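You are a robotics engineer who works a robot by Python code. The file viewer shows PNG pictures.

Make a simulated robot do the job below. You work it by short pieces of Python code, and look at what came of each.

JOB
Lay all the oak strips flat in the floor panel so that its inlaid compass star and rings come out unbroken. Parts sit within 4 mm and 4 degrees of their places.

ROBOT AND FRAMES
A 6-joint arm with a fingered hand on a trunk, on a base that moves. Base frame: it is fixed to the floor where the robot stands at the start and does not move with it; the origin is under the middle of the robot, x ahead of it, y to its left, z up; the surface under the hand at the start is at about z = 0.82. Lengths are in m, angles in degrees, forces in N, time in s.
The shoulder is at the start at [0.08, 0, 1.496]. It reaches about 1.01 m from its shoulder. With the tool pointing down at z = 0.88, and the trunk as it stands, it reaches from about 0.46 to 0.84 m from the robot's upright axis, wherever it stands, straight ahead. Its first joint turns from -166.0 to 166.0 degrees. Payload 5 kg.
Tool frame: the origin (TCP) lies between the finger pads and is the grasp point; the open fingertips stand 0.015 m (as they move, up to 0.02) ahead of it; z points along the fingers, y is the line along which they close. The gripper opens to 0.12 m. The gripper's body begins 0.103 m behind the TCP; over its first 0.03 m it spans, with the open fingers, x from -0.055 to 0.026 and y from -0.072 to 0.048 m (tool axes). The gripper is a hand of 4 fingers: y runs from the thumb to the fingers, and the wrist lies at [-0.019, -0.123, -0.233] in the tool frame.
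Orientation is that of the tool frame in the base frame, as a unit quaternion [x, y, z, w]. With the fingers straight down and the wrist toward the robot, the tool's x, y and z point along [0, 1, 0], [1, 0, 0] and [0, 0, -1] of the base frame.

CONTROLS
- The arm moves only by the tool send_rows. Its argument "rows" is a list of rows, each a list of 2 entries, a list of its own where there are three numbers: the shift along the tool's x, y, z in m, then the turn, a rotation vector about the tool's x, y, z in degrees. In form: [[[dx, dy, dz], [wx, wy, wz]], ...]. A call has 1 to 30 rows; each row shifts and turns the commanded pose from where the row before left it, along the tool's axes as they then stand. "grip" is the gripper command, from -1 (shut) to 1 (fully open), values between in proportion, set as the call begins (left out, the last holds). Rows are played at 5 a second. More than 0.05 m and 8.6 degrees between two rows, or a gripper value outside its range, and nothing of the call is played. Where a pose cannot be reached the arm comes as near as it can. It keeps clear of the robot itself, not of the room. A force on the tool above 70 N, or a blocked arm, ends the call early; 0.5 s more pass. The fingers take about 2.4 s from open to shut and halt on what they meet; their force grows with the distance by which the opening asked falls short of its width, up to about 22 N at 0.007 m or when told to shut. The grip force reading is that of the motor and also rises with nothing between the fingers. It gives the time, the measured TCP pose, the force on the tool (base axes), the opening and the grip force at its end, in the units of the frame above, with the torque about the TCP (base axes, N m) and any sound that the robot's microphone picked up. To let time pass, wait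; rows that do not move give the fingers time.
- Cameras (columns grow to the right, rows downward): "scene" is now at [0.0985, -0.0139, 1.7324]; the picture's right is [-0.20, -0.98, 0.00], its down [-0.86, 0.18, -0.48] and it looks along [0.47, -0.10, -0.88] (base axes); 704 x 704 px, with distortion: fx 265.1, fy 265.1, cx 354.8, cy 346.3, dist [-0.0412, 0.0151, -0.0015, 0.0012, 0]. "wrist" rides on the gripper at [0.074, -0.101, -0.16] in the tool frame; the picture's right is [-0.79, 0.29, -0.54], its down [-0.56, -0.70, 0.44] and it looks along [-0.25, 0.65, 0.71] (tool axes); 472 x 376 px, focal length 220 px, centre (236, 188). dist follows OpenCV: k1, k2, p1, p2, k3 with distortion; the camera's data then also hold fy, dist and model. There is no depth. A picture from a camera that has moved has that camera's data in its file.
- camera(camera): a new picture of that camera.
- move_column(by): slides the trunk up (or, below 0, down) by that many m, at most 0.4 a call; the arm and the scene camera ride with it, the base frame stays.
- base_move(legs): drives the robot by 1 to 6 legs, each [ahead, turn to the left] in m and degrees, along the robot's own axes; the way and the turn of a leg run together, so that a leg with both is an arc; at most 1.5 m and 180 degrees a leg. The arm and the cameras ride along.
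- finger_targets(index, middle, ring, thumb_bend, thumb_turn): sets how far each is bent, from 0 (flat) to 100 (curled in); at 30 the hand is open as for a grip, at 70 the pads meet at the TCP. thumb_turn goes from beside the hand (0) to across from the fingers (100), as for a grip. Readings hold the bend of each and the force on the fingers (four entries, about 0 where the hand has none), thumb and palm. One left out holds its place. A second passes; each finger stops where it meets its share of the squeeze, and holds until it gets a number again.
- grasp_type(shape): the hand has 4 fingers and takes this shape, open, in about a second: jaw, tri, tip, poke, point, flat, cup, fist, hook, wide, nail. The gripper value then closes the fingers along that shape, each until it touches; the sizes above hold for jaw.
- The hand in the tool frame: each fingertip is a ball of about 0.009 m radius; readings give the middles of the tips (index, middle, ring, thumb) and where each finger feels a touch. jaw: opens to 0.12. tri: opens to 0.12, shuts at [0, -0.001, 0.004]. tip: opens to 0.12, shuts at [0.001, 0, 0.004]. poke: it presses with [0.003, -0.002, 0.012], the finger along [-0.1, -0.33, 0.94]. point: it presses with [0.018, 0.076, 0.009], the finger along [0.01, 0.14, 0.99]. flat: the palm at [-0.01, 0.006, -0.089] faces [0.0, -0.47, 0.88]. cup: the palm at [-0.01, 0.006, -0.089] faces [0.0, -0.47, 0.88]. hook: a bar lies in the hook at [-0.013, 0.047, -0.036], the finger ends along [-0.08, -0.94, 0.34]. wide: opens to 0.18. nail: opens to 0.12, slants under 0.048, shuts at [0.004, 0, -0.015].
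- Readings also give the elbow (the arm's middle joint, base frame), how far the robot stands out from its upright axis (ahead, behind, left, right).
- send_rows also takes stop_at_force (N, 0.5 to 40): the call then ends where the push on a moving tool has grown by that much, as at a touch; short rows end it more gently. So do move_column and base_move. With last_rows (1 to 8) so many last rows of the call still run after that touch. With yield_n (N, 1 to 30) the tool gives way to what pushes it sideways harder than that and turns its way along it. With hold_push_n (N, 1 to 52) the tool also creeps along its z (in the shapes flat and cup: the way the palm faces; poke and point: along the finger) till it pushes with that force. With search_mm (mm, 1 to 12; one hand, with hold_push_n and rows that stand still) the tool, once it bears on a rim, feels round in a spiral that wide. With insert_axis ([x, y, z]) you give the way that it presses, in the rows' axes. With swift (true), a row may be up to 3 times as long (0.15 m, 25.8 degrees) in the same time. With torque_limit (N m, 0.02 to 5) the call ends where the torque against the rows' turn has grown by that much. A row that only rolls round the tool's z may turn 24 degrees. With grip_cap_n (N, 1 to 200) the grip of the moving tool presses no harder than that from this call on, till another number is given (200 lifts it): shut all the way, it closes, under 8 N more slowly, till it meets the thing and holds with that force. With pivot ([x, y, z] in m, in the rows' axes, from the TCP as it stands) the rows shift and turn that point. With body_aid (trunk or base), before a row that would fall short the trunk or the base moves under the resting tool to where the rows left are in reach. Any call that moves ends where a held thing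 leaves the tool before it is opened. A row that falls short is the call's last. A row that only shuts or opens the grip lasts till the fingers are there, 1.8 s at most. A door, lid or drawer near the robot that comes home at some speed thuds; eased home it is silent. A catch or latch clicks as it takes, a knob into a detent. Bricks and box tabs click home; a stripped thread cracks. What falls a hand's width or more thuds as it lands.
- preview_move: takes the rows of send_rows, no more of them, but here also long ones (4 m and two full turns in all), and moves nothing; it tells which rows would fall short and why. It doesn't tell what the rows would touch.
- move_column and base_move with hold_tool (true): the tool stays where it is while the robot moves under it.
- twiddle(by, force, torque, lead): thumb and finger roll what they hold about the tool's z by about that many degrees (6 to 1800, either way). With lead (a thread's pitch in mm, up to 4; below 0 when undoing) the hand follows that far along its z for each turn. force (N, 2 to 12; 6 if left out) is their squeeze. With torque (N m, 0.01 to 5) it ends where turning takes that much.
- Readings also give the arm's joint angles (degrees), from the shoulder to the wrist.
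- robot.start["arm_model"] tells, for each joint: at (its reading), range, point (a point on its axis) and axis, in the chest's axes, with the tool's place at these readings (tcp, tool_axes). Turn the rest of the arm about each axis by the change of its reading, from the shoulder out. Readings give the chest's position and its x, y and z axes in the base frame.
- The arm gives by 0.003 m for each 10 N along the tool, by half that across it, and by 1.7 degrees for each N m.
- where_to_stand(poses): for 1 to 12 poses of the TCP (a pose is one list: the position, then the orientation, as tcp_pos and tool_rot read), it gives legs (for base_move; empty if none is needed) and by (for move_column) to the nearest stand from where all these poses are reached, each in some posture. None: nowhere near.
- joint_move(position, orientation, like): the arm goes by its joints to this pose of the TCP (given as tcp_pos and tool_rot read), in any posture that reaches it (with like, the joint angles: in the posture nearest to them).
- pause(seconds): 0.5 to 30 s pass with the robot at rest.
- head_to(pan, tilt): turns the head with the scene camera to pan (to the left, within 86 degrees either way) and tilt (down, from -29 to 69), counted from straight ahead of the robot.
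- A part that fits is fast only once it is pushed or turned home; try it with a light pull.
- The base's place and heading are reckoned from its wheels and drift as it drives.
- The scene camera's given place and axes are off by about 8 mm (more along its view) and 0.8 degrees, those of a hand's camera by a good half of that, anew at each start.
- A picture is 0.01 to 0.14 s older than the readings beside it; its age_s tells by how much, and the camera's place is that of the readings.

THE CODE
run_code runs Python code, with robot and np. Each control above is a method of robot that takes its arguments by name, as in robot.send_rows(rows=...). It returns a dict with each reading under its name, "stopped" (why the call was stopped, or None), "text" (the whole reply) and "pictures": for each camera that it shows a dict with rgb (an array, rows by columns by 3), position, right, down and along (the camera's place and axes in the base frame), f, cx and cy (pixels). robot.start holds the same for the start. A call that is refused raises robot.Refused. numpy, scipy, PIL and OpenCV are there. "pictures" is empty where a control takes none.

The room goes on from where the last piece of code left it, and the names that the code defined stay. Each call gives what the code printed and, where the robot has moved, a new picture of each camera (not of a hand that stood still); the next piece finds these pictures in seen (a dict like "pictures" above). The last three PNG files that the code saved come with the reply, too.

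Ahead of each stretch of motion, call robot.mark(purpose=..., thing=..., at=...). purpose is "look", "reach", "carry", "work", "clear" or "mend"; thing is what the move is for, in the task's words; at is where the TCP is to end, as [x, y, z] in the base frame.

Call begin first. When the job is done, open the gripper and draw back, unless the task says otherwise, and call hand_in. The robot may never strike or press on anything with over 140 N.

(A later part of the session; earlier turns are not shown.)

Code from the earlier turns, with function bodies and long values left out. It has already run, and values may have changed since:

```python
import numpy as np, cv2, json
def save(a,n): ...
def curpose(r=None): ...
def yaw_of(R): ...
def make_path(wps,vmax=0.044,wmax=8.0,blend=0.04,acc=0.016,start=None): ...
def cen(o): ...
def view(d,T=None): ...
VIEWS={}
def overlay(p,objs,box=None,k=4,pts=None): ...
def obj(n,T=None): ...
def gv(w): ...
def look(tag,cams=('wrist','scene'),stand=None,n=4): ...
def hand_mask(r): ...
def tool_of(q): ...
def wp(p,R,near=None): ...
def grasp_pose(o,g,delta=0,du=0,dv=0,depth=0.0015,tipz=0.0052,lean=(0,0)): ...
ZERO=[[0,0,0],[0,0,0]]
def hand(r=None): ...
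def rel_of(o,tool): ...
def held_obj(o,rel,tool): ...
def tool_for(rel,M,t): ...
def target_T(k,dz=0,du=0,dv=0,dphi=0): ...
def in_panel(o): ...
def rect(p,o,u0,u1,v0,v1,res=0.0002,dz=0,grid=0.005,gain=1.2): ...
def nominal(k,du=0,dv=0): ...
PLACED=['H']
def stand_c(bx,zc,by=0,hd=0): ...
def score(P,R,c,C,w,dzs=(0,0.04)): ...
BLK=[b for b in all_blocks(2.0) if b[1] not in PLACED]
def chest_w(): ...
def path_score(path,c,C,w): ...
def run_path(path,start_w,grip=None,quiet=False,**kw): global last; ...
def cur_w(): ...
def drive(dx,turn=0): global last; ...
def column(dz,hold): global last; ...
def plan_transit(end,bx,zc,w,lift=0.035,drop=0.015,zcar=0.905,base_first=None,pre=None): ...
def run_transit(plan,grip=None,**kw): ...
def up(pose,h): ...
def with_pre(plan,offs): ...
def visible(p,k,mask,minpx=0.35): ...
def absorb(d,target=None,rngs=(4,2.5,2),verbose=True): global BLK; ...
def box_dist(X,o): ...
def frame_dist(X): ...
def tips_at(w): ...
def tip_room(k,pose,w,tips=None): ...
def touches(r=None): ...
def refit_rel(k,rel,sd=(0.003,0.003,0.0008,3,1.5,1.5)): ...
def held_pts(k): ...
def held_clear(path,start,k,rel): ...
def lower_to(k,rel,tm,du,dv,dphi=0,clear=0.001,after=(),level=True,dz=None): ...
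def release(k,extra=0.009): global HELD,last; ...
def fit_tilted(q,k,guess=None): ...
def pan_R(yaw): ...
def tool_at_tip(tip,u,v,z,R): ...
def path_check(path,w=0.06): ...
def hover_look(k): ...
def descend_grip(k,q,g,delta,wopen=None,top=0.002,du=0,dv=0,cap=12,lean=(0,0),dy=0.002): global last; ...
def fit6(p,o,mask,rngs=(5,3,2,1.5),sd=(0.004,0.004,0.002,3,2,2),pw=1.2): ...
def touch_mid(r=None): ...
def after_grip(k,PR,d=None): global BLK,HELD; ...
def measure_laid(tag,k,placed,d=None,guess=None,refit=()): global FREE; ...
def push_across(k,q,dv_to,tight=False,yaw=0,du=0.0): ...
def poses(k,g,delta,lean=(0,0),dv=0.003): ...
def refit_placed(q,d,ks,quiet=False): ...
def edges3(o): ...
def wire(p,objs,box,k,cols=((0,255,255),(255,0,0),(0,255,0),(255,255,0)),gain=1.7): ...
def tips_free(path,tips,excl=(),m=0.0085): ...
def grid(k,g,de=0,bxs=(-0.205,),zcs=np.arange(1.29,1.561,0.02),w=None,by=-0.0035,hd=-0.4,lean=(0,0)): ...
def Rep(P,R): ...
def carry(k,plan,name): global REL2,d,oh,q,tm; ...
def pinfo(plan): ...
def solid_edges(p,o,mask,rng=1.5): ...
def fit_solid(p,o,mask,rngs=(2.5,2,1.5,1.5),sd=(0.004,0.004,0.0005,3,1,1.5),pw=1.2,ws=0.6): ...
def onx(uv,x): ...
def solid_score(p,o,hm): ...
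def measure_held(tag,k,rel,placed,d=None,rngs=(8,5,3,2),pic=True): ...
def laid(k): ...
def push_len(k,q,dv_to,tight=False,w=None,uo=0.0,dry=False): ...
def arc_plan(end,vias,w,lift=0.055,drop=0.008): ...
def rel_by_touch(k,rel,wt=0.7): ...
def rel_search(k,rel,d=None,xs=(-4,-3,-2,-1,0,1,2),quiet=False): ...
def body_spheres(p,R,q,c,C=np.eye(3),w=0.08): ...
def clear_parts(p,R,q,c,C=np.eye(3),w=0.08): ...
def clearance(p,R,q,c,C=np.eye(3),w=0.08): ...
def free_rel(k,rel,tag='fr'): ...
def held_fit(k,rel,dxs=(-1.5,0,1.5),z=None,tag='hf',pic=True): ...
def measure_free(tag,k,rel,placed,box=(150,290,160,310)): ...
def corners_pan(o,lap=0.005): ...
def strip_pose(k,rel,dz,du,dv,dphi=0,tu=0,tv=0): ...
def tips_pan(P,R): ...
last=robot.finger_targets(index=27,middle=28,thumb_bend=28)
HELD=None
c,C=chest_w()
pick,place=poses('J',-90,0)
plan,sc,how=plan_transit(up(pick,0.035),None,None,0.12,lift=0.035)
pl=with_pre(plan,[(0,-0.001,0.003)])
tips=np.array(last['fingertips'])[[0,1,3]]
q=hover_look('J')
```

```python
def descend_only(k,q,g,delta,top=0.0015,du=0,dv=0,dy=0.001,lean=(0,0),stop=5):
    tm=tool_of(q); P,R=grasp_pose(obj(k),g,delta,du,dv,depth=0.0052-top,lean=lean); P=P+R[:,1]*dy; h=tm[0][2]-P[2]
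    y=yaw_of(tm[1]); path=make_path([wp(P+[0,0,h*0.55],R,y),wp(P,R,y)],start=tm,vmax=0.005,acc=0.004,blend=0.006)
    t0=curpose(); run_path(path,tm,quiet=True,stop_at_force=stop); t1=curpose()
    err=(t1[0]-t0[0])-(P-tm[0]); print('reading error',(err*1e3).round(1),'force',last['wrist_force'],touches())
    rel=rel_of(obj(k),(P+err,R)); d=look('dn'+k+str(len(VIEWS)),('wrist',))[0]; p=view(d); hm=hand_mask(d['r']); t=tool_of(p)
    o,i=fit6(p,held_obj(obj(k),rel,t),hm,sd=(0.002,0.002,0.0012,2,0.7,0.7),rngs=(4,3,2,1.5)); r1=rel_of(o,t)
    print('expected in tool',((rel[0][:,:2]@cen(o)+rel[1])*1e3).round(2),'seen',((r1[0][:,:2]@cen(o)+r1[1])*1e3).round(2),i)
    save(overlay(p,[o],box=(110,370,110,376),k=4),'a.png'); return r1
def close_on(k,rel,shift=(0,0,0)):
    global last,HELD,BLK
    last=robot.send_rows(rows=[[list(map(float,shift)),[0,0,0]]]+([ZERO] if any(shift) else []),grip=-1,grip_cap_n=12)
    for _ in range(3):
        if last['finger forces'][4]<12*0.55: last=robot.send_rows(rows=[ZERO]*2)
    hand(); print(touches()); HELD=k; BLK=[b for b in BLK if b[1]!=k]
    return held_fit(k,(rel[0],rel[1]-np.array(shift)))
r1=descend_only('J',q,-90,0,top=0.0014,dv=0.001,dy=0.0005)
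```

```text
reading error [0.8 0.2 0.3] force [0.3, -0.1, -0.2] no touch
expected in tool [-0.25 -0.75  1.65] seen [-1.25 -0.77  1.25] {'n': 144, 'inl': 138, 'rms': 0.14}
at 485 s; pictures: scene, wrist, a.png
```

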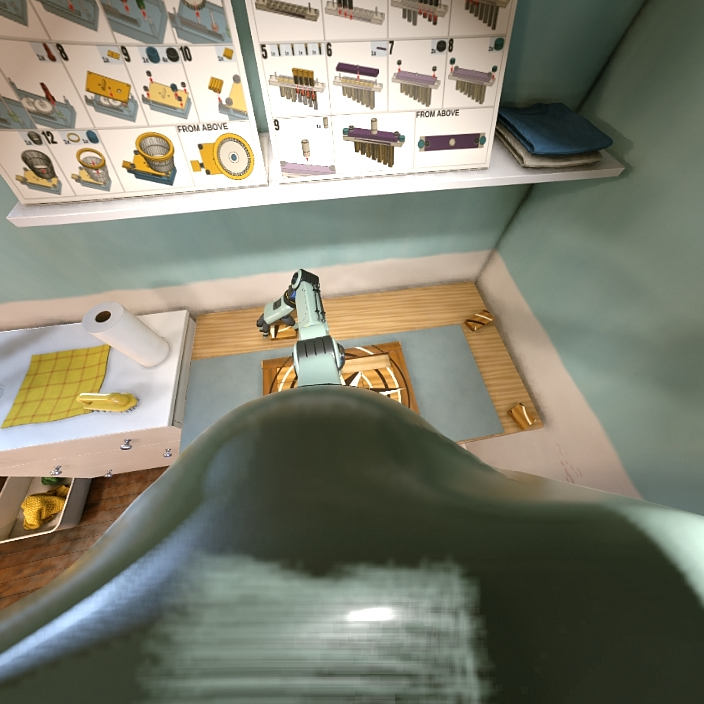

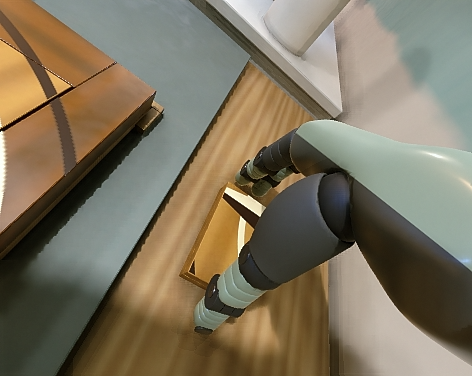

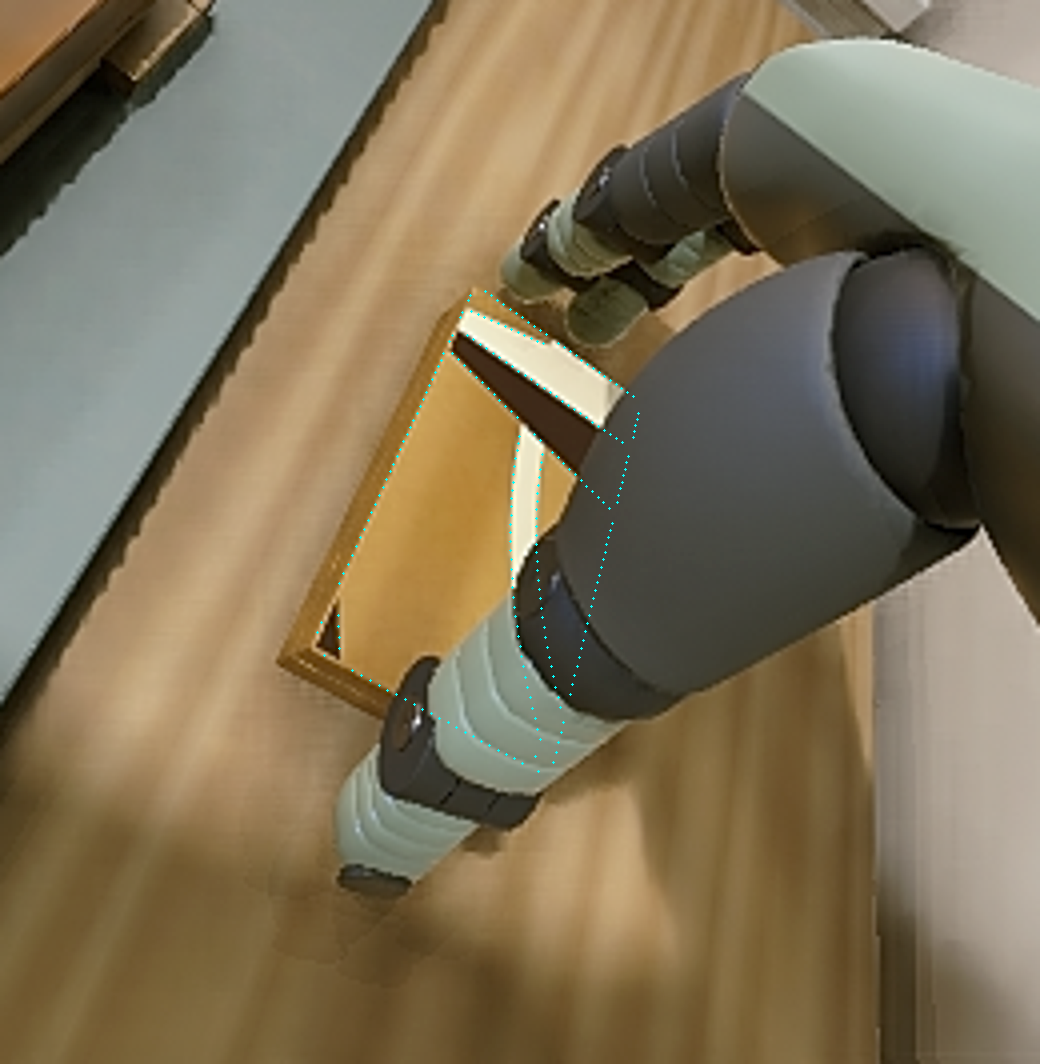

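```python
REL=close_on('J',r1)
end=tool_for(REL,*target_T('J',0.029,0.003,-0.0022))
plan,sc,how=plan_transit(end,None,1.525,0.1,lift=0.06)
print(sc,how,pinfo(plan))
print([ (p.round(3).tolist(),round(yaw_of(R))) for p,R in plan[0][1]]); print(held_clear(plan[0][1],plan[0][2],'J',REL))
```

```text
w 0.0921 F 12.3 [6.0, 5.5, 0.1, 0.1, 11.1, 0.0] tips [[0.0106, 0.0471, 0.0049], [-0.0111, 0.0462, 0.0047], [-0.0331, -0.0074, -0.0746], [0.0001, -0.0663, 0.0031]] force [-1.7, 0.2, 0.7]
touch: [[0.0106, 0.039, 0.0048], [-0.0108, 0.0403, 0.0041], -, [-0.0004, -0.0577, 0.0028]]
-1.5 {'n': 113, 'inl': 109, 'rms': 0.1} 48 [-1.98 -9.26  1.08] 177.4 [-0.3  0.2] touch mid -9.0
0 {'n': 113, 'inl': 109, 'rms': 0.1} 49 [-1.93 -9.31  0.99] 177.4 [-0.3  0.2] touch mid -9.0
1.5 {'n': 113, 'inl': 109, 'rms': 0.11} 49 [-1.88 -9.35  0.91] 177.4 [-0.3  0.2] touch mid -9.0
7.52228797973153 (0.6, 0, ('col', 'base'), (0, 0, 0.5), (0, 0, 0.5), array([0.516, 0.049, 0.905]), -21) [('arm', 18), ('col', 0.051), ('arm2', '')]
[([0.633, 0.14, 0.848], 87), ([0.633, 0.14, 0.867], 87), ([0.63, 0.138, 0.897], 84), ([0.622, 0.132, 0.902], 76), ([0.613, 0.125, 0.902], 68), ([0.605, 0.118, 0.902], 60), ([0.596, 0.111, 0.903], 53), ([0.587, 0.105, 0.903], 45), ([0.579, 0.098, 0.903], 37), ([0.57, 0.091, 0.903], 29), ([0.562, 0.084, 0.904], 21), ([0.553, 0.078, 0.904], 13), ([0.544, 0.071, 0.904], 5), ([0.536, 0.064, 0.904], -3), ([0.527, 0.057, 0.905], -11), ([0.521, 0.052, 0.905], -16), ([0.517, 0.05, 0.905], -20), ([0.516, 0.049, 0.905], -21)]
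[98. 98. 94. 80. 66. 52. 41. 32. 26. 24. 24. 24. 24. 24. 25. 25. 25. 25.]
at 487 s; pictures: scene, wrist, a.png
```

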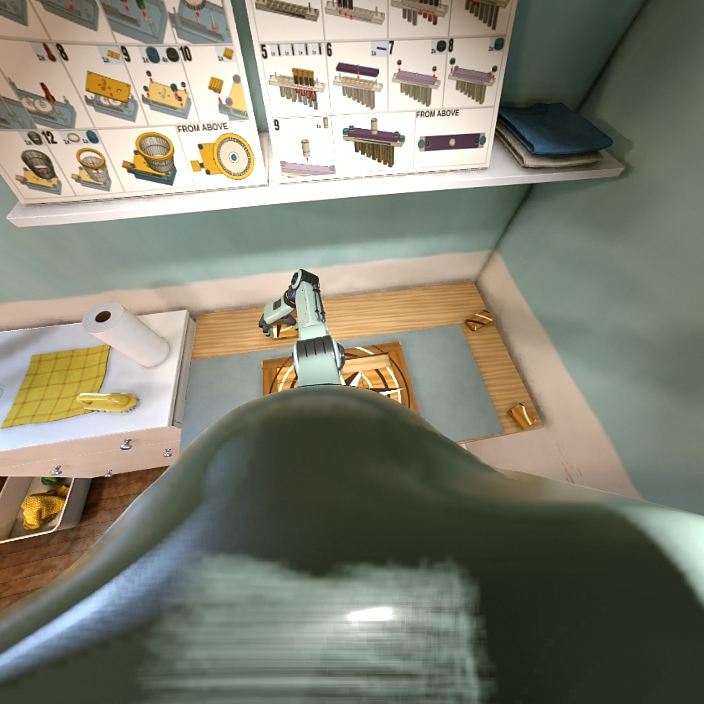

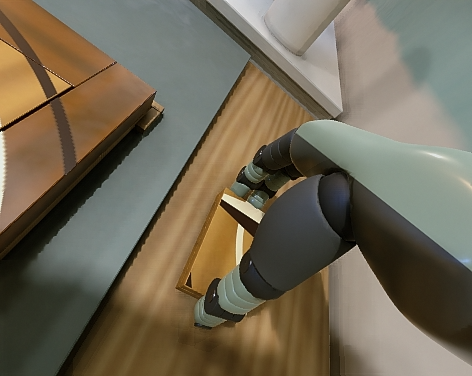

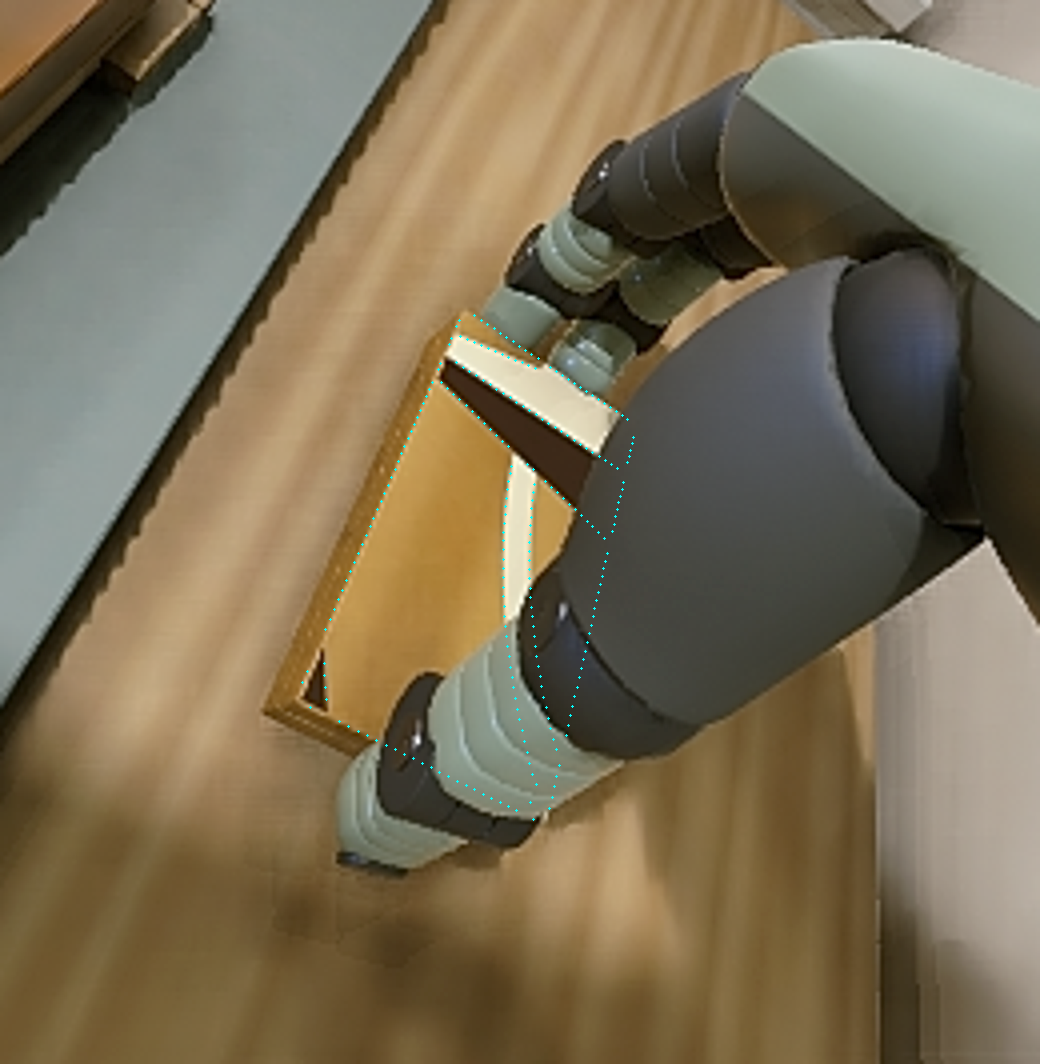

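```python
robot.mark(purpose='carry',thing='second oak strip of the far row',at=Rep(*tool_for(REL,*target_T('J',0.010,0,-0.0013))))
run_transit(plan)
hand(); print(touches())
d,q,tm,REL2,oh=measure_free('hovJ','J',REL,PLACED)
for k_,v_ in corners_pan(oh).items(): print(k_,v_)
refit_placed(q,d,PLACED)
save(overlay(q,[oh]+[obj(n) for n in PLACED+['PAN']],k=3),'a.png')
```

```text
{'t': 492.8, 'stopped': None, 'tcp_pos': [0.5139, 0.0453, 0.9046], 'wrist_force': [0.2, 0.4, -0.8], 'gripper_width': 0.0917, 'grasp_force': 12.2, 'joint angles': [-12.4, -1.7, 0.0, 101.8, -21.0, -69.2, 35.2], 'robot x, y, heading': [-0.054, -0.003, -0.2], 'chest position': [-0.0483, -0.0034, 1.5246]} yaw -21.35
    ['touch: [[0.0112, 0.0394, 0.0047], [-0.0117, 0.0389, 0.0039], -, [-0.0004, -0.0595, 0.0035]]']
{'t': 495.9, 'stopped': None, 'tcp_pos': [0.4331, -0.0179, 0.8897], 'wrist_force': [0.2, -0.2, -0.8], 'gripper_width': 0.0923, 'grasp_force': 11.6, 'joint angles': [-16.2, 3.1, 0.0, 94.1, -36.4, -106.6, 100.3], 'robot x, y, heading': [-0.054, -0.003, -0.2], 'chest position': [-0.0483, -0.0033, 1.5246]} yaw -92.18
    ['touch: [[0.0109, 0.0389, 0.0054], [-0.0115, 0.0382, 0.0056], -, [-0.0002, -0.0582, 0.0027]]', "joints allow a turn about the tool's z of: [10.0, -200.0]"]
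w 0.0923 F 11.6 [5.6, 4.8, 0.0, 0.0, 10.2, 0.0] tips [[0.0109, 0.046, 0.0056], [-0.0111, 0.0462, 0.0047], [-0.0333, -0.0048, -0.0775], [0.0001, -0.0663, 0.0031]] force [0.2, -0.2, -0.8]
touch: [[0.0109, 0.0389, 0.0054], [-0.0115, 0.0382, 0.0056], -, [-0.0002, -0.0582, 0.0027]]
hovJ cam [-3.61  1.82  0.47  0.13  0.05 -0.14] {'n': 1331, 'inl': 1244, 'rms': 0.27} | held {'n': 79, 'inl': 76, 'rms': 0.1} 
   in tool [-1.85 -9.85  1.3 ] off place (du dv dz dphi tu tv) [ 3.02 -5.75 28.27  0.29  0.53  0.66]
   tips in panel [[25.8, 120.7, 23.7], [25.8, 98.7, 24.6], [-86.6, 111.2, 26.7]]
near_top [[-78.5, 80.3, 28.6], [18.5, 80.8, 27.5]]
near_ledge [[-78.6, 80.4, 19.6], [18.4, 80.9, 18.5]]
near_bot [[-78.7, 85.4, 10.6], [18.2, 85.9, 9.5]]
far_top [[-78.8, 136.4, 29.1], [18.2, 136.9, 28.0]]
far_bot [[-79.0, 136.6, 11.1], [18.0, 137.1, 10.0]]
    H [ 1.2 -0.6  0. ] -> [ 1.48 -0.31 -0.21] {'n': 143, 'inl': 142, 'rms': 0.16}
    N [ 0.   -0.39 -0.31] -> [-0.19 -0.54 -0.12] {'n': 152, 'inl': 148, 'rms': 0.22}
    F [-1.04 -1.21 -0.15] -> [-1.35 -1.28 -0.18] {'n': 148, 'inl': 146, 'rms': 0.24}
    E [-1.15 -1.24  0.07] -> [-0.85 -0.98 -0.42] {'n': 129, 'inl': 127, 'rms': 0.23}
    D [-0.91 -1.84 -0.33] -> [-0.78 -1.52  0.23] {'n': 131, 'inl': 123, 'rms': 0.22}
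    R [-0.85 -1.81  1.04] -> [-0.84 -1.68  1.  ] {'n': 90, 'inl': 82, 'rms': 0.1}
    O [-0.61 -1.39  0.34] -> [-0.71 -1.3   0.28] {'n': 96, 'inl': 95, 'rms': 0.18}
at 496 s; pictures: scene, wrist, b.png, a.png
```

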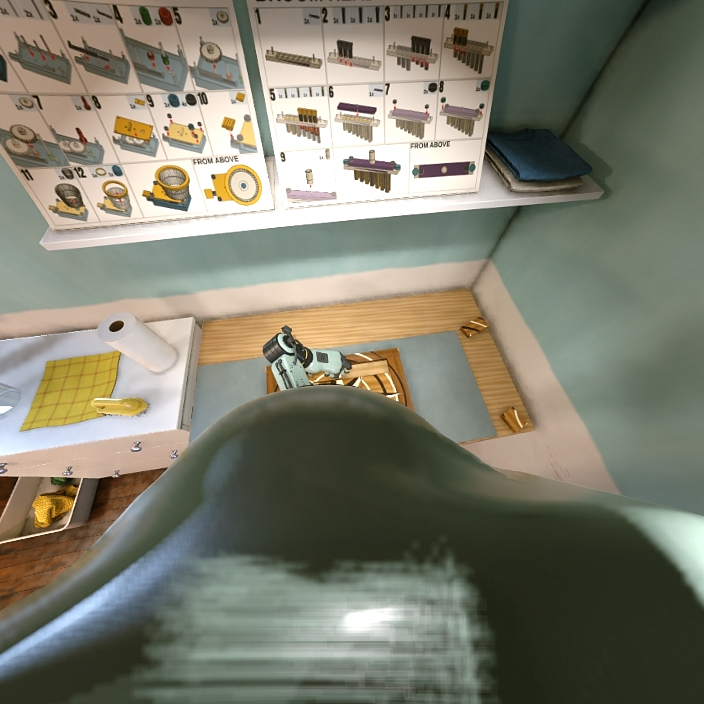

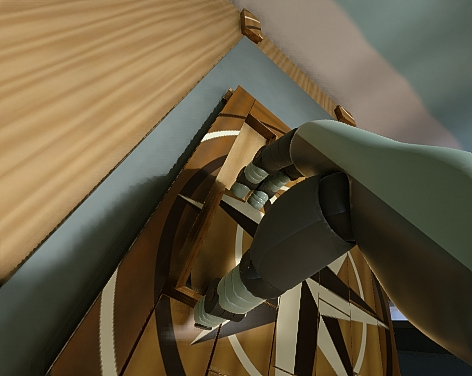

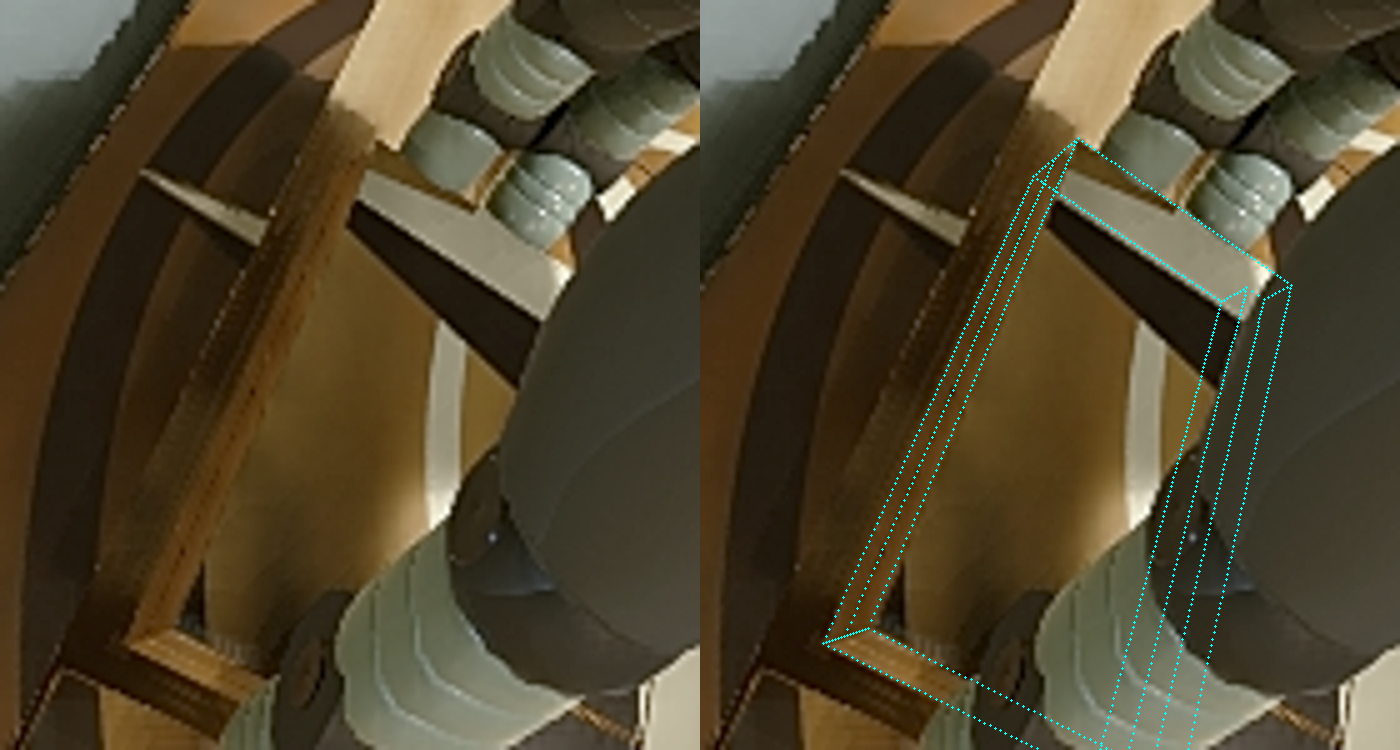

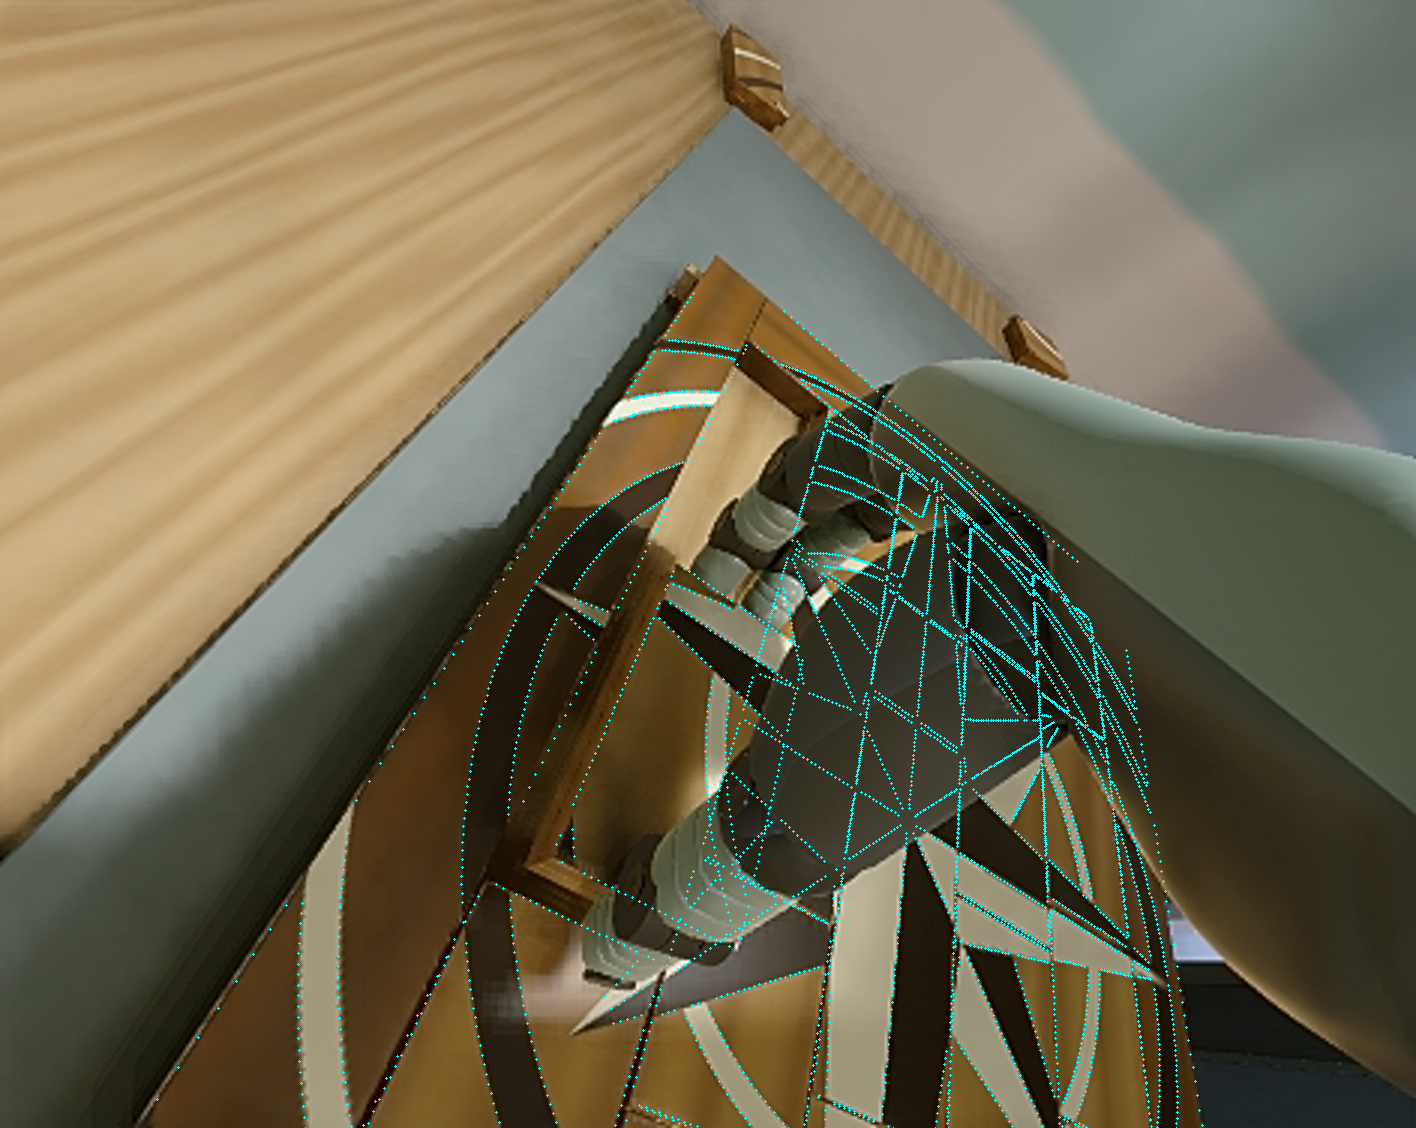

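```python
A_=strip_pose('J',REL2,22,2.6,-2.3); B_=strip_pose('J',REL2,14.0,2.2,-2.0,0,0,0.8); y=yaw_of(tm[1])
path=make_path([wp(*A_,y),wp(*B_,y)],start=tm,vmax=0.005,acc=0.003,blend=0.002)
print(tips_pan(*B_),path_check(path,0.1))
run_path(path,tm,stop_at_force=3); print(touches(),last['finger forces'])
d,q,tm,REL2,oh=measure_free('lowJ','J',REL2,PLACED)
for k_,v_ in corners_pan(oh).items(): print(k_,v_)
```

```text
[[ 25.  124.1   9.2]
 [ 24.9 102.1  10.3]
 [-87.4 115.2  12.6]] 8.5
{'t': 497.4, 'stopped': None, 'tcp_pos': [0.4376, -0.0149, 0.8771], 'wrist_force': [-0.9, -0.7, -0.6], 'gripper_width': 0.0923, 'grasp_force': 11.8, 'joint angles': [-16.2, 4.2, 0.0, 90.7, -35.9, -105.4, 101.8], 'robot x, y, heading': [-0.054, -0.003, -0.2], 'chest position': [-0.0484, -0.0033, 1.5246]} yaw -92.52
    ['touch: [[0.0114, 0.0389, 0.0051], [-0.0114, 0.0392, 0.005], -, [-0.0003, -0.0582, 0.0035]]', "joints allow a turn about the tool's z of: [20.0, -210.0]"]
touch: [[0.0114, 0.0389, 0.0051], [-0.0114, 0.0392, 0.005], -, [-0.0003, -0.0582, 0.0035]] [5.6, 5.0, 0.0, 0.0, 10.3, 0.0]
lowJ cam [-3.71  1.81  0.01  0.13  0.04 -0.16] {'n': 1089, 'inl': 995, 'rms': 0.24} | held {'n': 106, 'inl': 103, 'rms': 0.12} 
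   in tool [-1.91 -9.92  1.39] off place (du dv dz dphi tu tv) [ 1.4  -2.18 15.16  0.04  0.39  0.46]
   tips in panel [[24.4, 123.8, 10.5], [24.1, 101.8, 11.7], [-88.1, 115.3, 13.7]]
near_top [[-80.2, 84.1, 15.4], [16.7, 84.1, 14.6]]
near_ledge [[-80.3, 84.1, 6.4], [16.7, 84.2, 5.6]]
near_bot [[-80.4, 89.2, -2.6], [16.6, 89.3, -3.4]]
far_top [[-80.3, 140.2, 15.8], [16.7, 140.3, 15.0]]
far_bot [[-80.4, 140.3, -2.2], [16.5, 140.4, -3.0]]
at 497 s; pictures: scene, wrist, b.png
```

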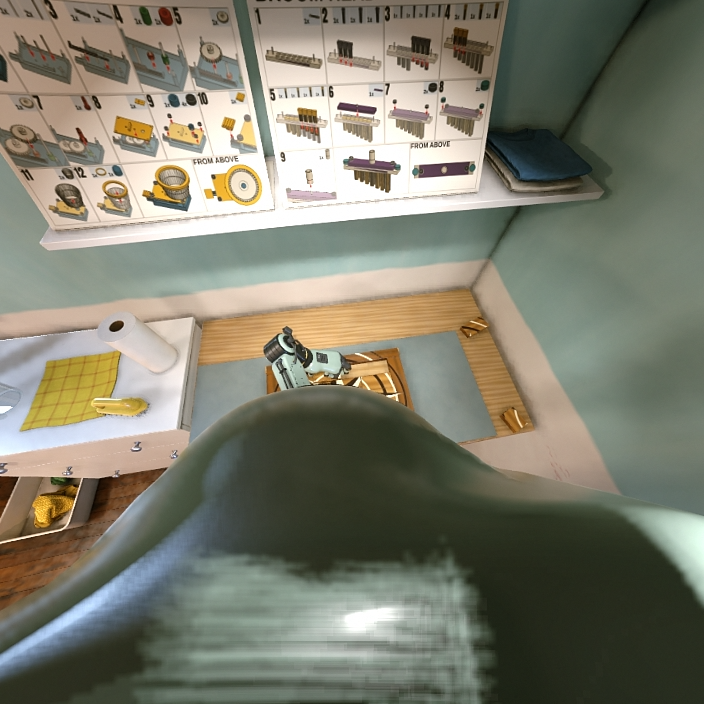

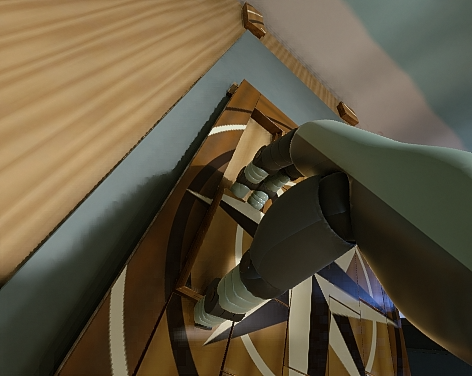

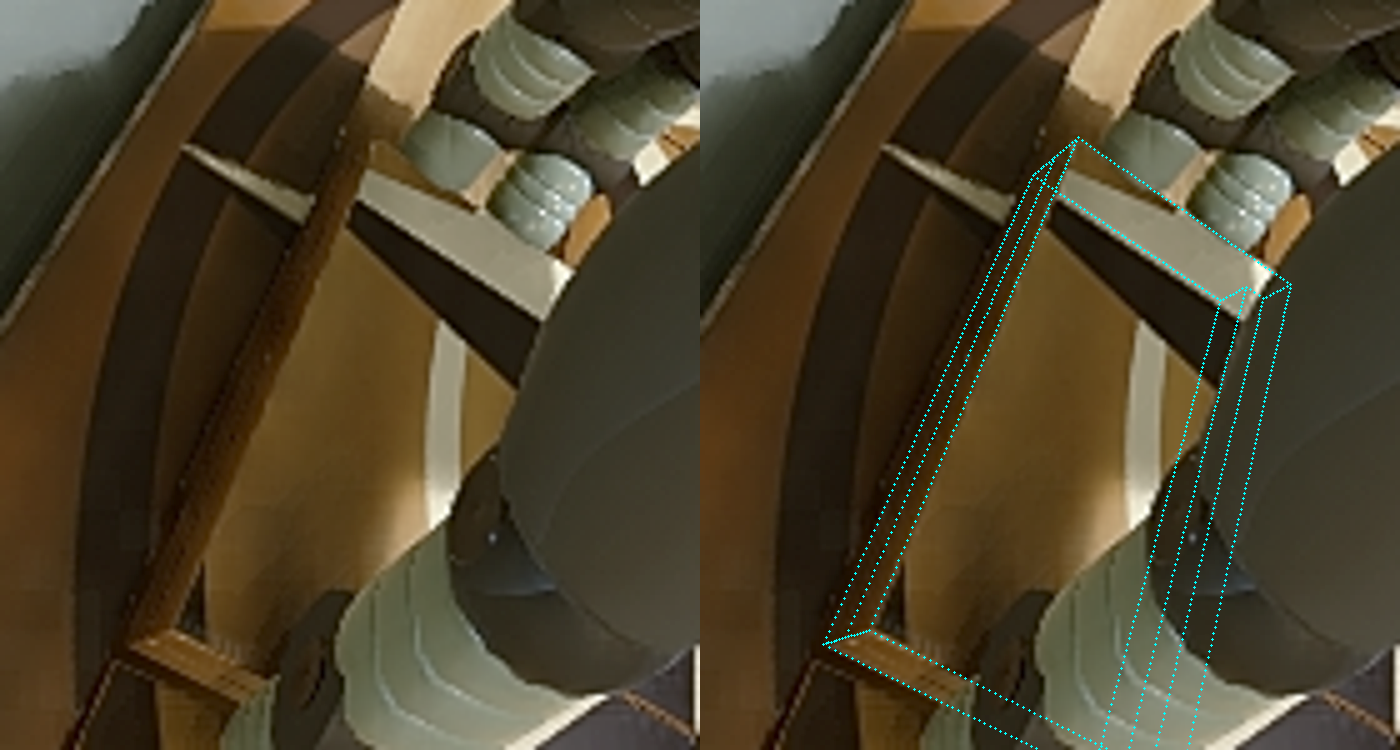

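```python
def tip_in(k,rel,tm,oh,left_top,tvf,du,dv,dphi=0.0,stop=4):
    g=in_panel(oh); L=(obj(k)['u1']-obj(k)['u0'])*500; lt0=g[2]+L*np.sin(np.radians(g[5])); steps=[]
    for f in(0.15,0.4,0.65,0.87,1.0):
        tv=g[5]+(tvf-g[5])*f; f2=min(1,2.5*f)
        steps.append(strip_pose(k,rel,lt0+(left_top-lt0)*f-L*np.sin(np.radians(tv)),g[0]+(du-g[0])*f,g[1]+(dv-g[1])*f2,g[3]+(dphi-g[3])*f2,g[4]*(1-f2),tv))
    print(tips_pan(*steps[-1]).tolist(),path_check(steps,last['gripper_width']))
    run_path(steps,tm,stop_at_force=stop); print(touches(),last['finger forces'])
tip_in('J',REL2,tm,oh,13.0,6.0,1.0,-0.9)
d,q,tm,REL2,oh=measure_free('lowJ','J',REL2,PLACED)
for k_,v_ in corners_pan(oh).items(): print(k_,v_)
```

```text
[[23.3, 125.0, -2.2], [23.1, 103.0, -0.9], [-88.4, 116.6, 11.9]] 9.9
{'t': 498.9, 'stopped': None, 'tcp_pos': [0.4398, -0.0142, 0.8683], 'wrist_force': [0.0, -0.3, -0.9], 'gripper_width': 0.0923, 'grasp_force': 11.9, 'joint angles': [-12.9, 3.7, 0.0, 91.5, -30.6, -103.3, 99.8], 'robot x, y, heading': [-0.054, -0.003, -0.2], 'chest position': [-0.0485, -0.0034, 1.5246]} yaw -92.58
    ['touch: [[0.0108, 0.0395, 0.0056], [-0.0113, 0.0396, 0.0057], -, [0.0004, -0.0574, 0.0026]]', "joints allow a turn about the tool's z of: [20.0, -210.0]"]
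touch: [[0.0108, 0.0395, 0.0056], [-0.0113, 0.0396, 0.0057], -, [0.0004, -0.0574, 0.0026]] [5.6, 4.9, 0.0, 0.0, 10.3, 0.0]
lowJ cam [-3.71  1.88  0.76  0.1  -0.04 -0.09] {'n': 1056, 'inl': 984, 'rms': 0.23} | held {'n': 104, 'inl': 100, 'rms': 0.09} 
   in tool [ -1.96 -10.06   1.44] off place (du dv dz dphi tu tv) [ 0.82 -0.39  7.27  0.23  0.26  5.57]
   tips in panel [[23.2, 125.6, -2.9], [23.1, 103.6, -1.5], [-88.4, 117.1, 11.3]]
near_top [[-80.5, 85.7, 11.8], [16.0, 86.1, 2.4]]
near_ledge [[-81.4, 85.7, 2.9], [15.1, 86.1, -6.5]]
near_bot [[-82.3, 90.8, -6.0], [14.2, 91.2, -15.5]]
far_top [[-80.7, 141.8, 12.1], [15.8, 142.2, 2.7]]
far_bot [[-82.5, 141.9, -5.8], [14.1, 142.3, -15.2]]
at 499 s; pictures: scene, wrist, b.png
```

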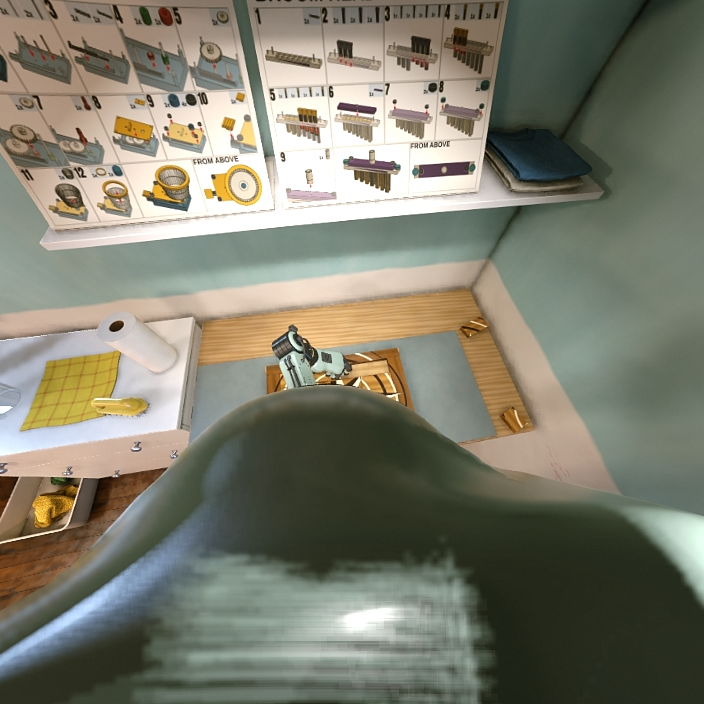

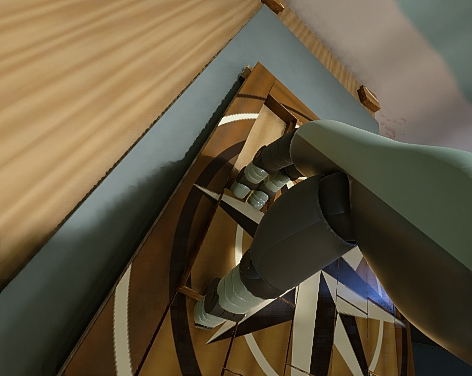

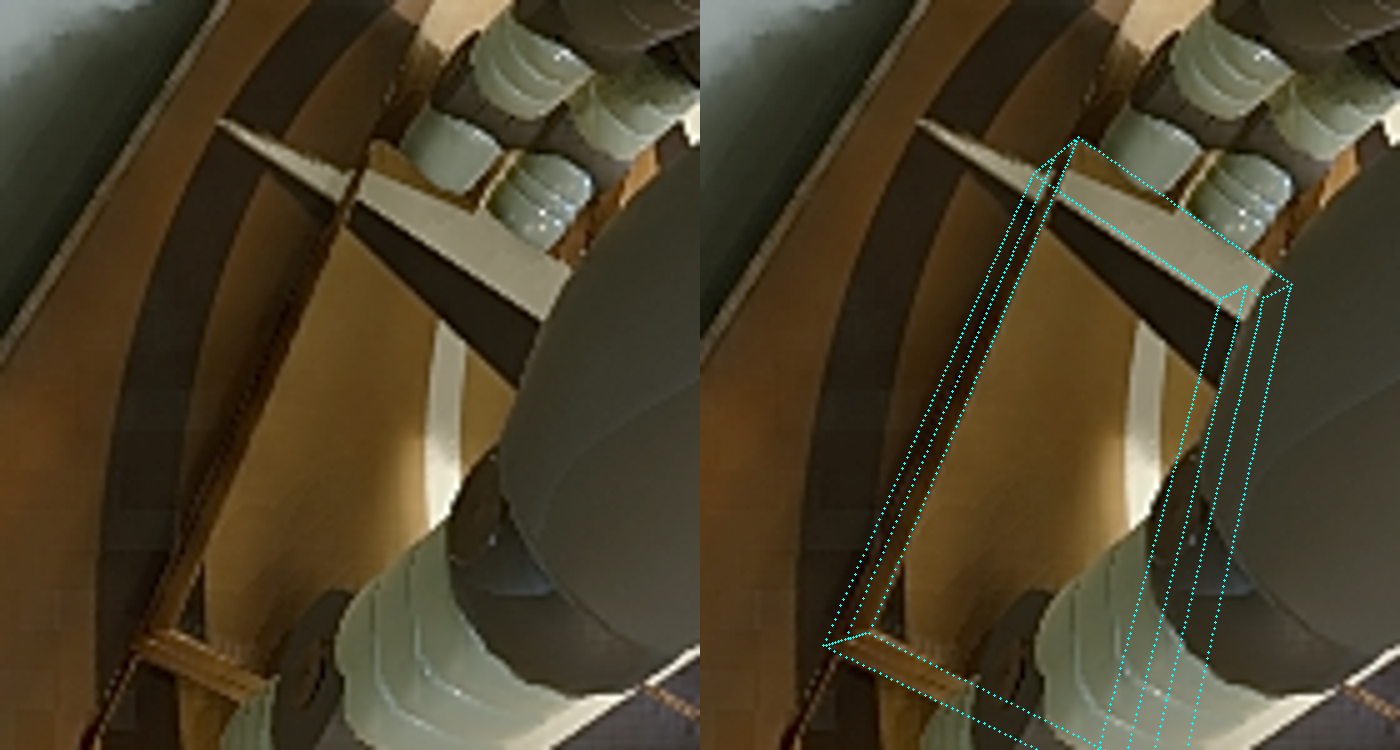

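```python
b=last['bend']; print(b)
robot.mark(purpose='clear',thing='oak strip laid in the panel',at=[float(x) for x in curpose()[0]])
last=robot.finger_targets(index=b[0]-3,middle=b[1]-3,thumb_bend=min(b[3]-5,28)); HELD=None; hand(); print(touches(),last['bend'])
oh=nominal('J',-0.0011,-0.0005); q=laid('J')
save(rect(q,obj('PAN'),-0.12,0.06,0.06,0.17,res=0.00016,grid=0.005,gain=1.8),'b.png')
```

```text
[45.0, 45.0, 100.0, 33.0, 98.0]
w 0.1079 F 0.1 [0.0, 0.0, 0.1, 0.0, 0.0, 0.0] tips [[0.0082, 0.0505, 0.0053], [-0.0138, 0.0509, 0.0043], [-0.0333, -0.0048, -0.0775], [-0.0021, -0.0721, 0.0011]] force [-0.8, 0.2, -0.2]
no touch [42.0, 42.0, 100.0, 21.0, 99.0]
laidJ172 J flat [ 0.21 -0.87  0.47] {'n': 132, 'inl': 130, 'rms': 0.11} | free [ 0.17 -0.89 -0.13  0.65  0.56 -0.39] {'n': 132, 'inl': 130, 'rms': 0.11}
   cam [-3.75  1.87  0.68  0.11 -0.04 -0.08] {'n': 1122, 'inl': 1048, 'rms': 0.24}
at 500 s; pictures: scene, wrist, a.png, b.png
```

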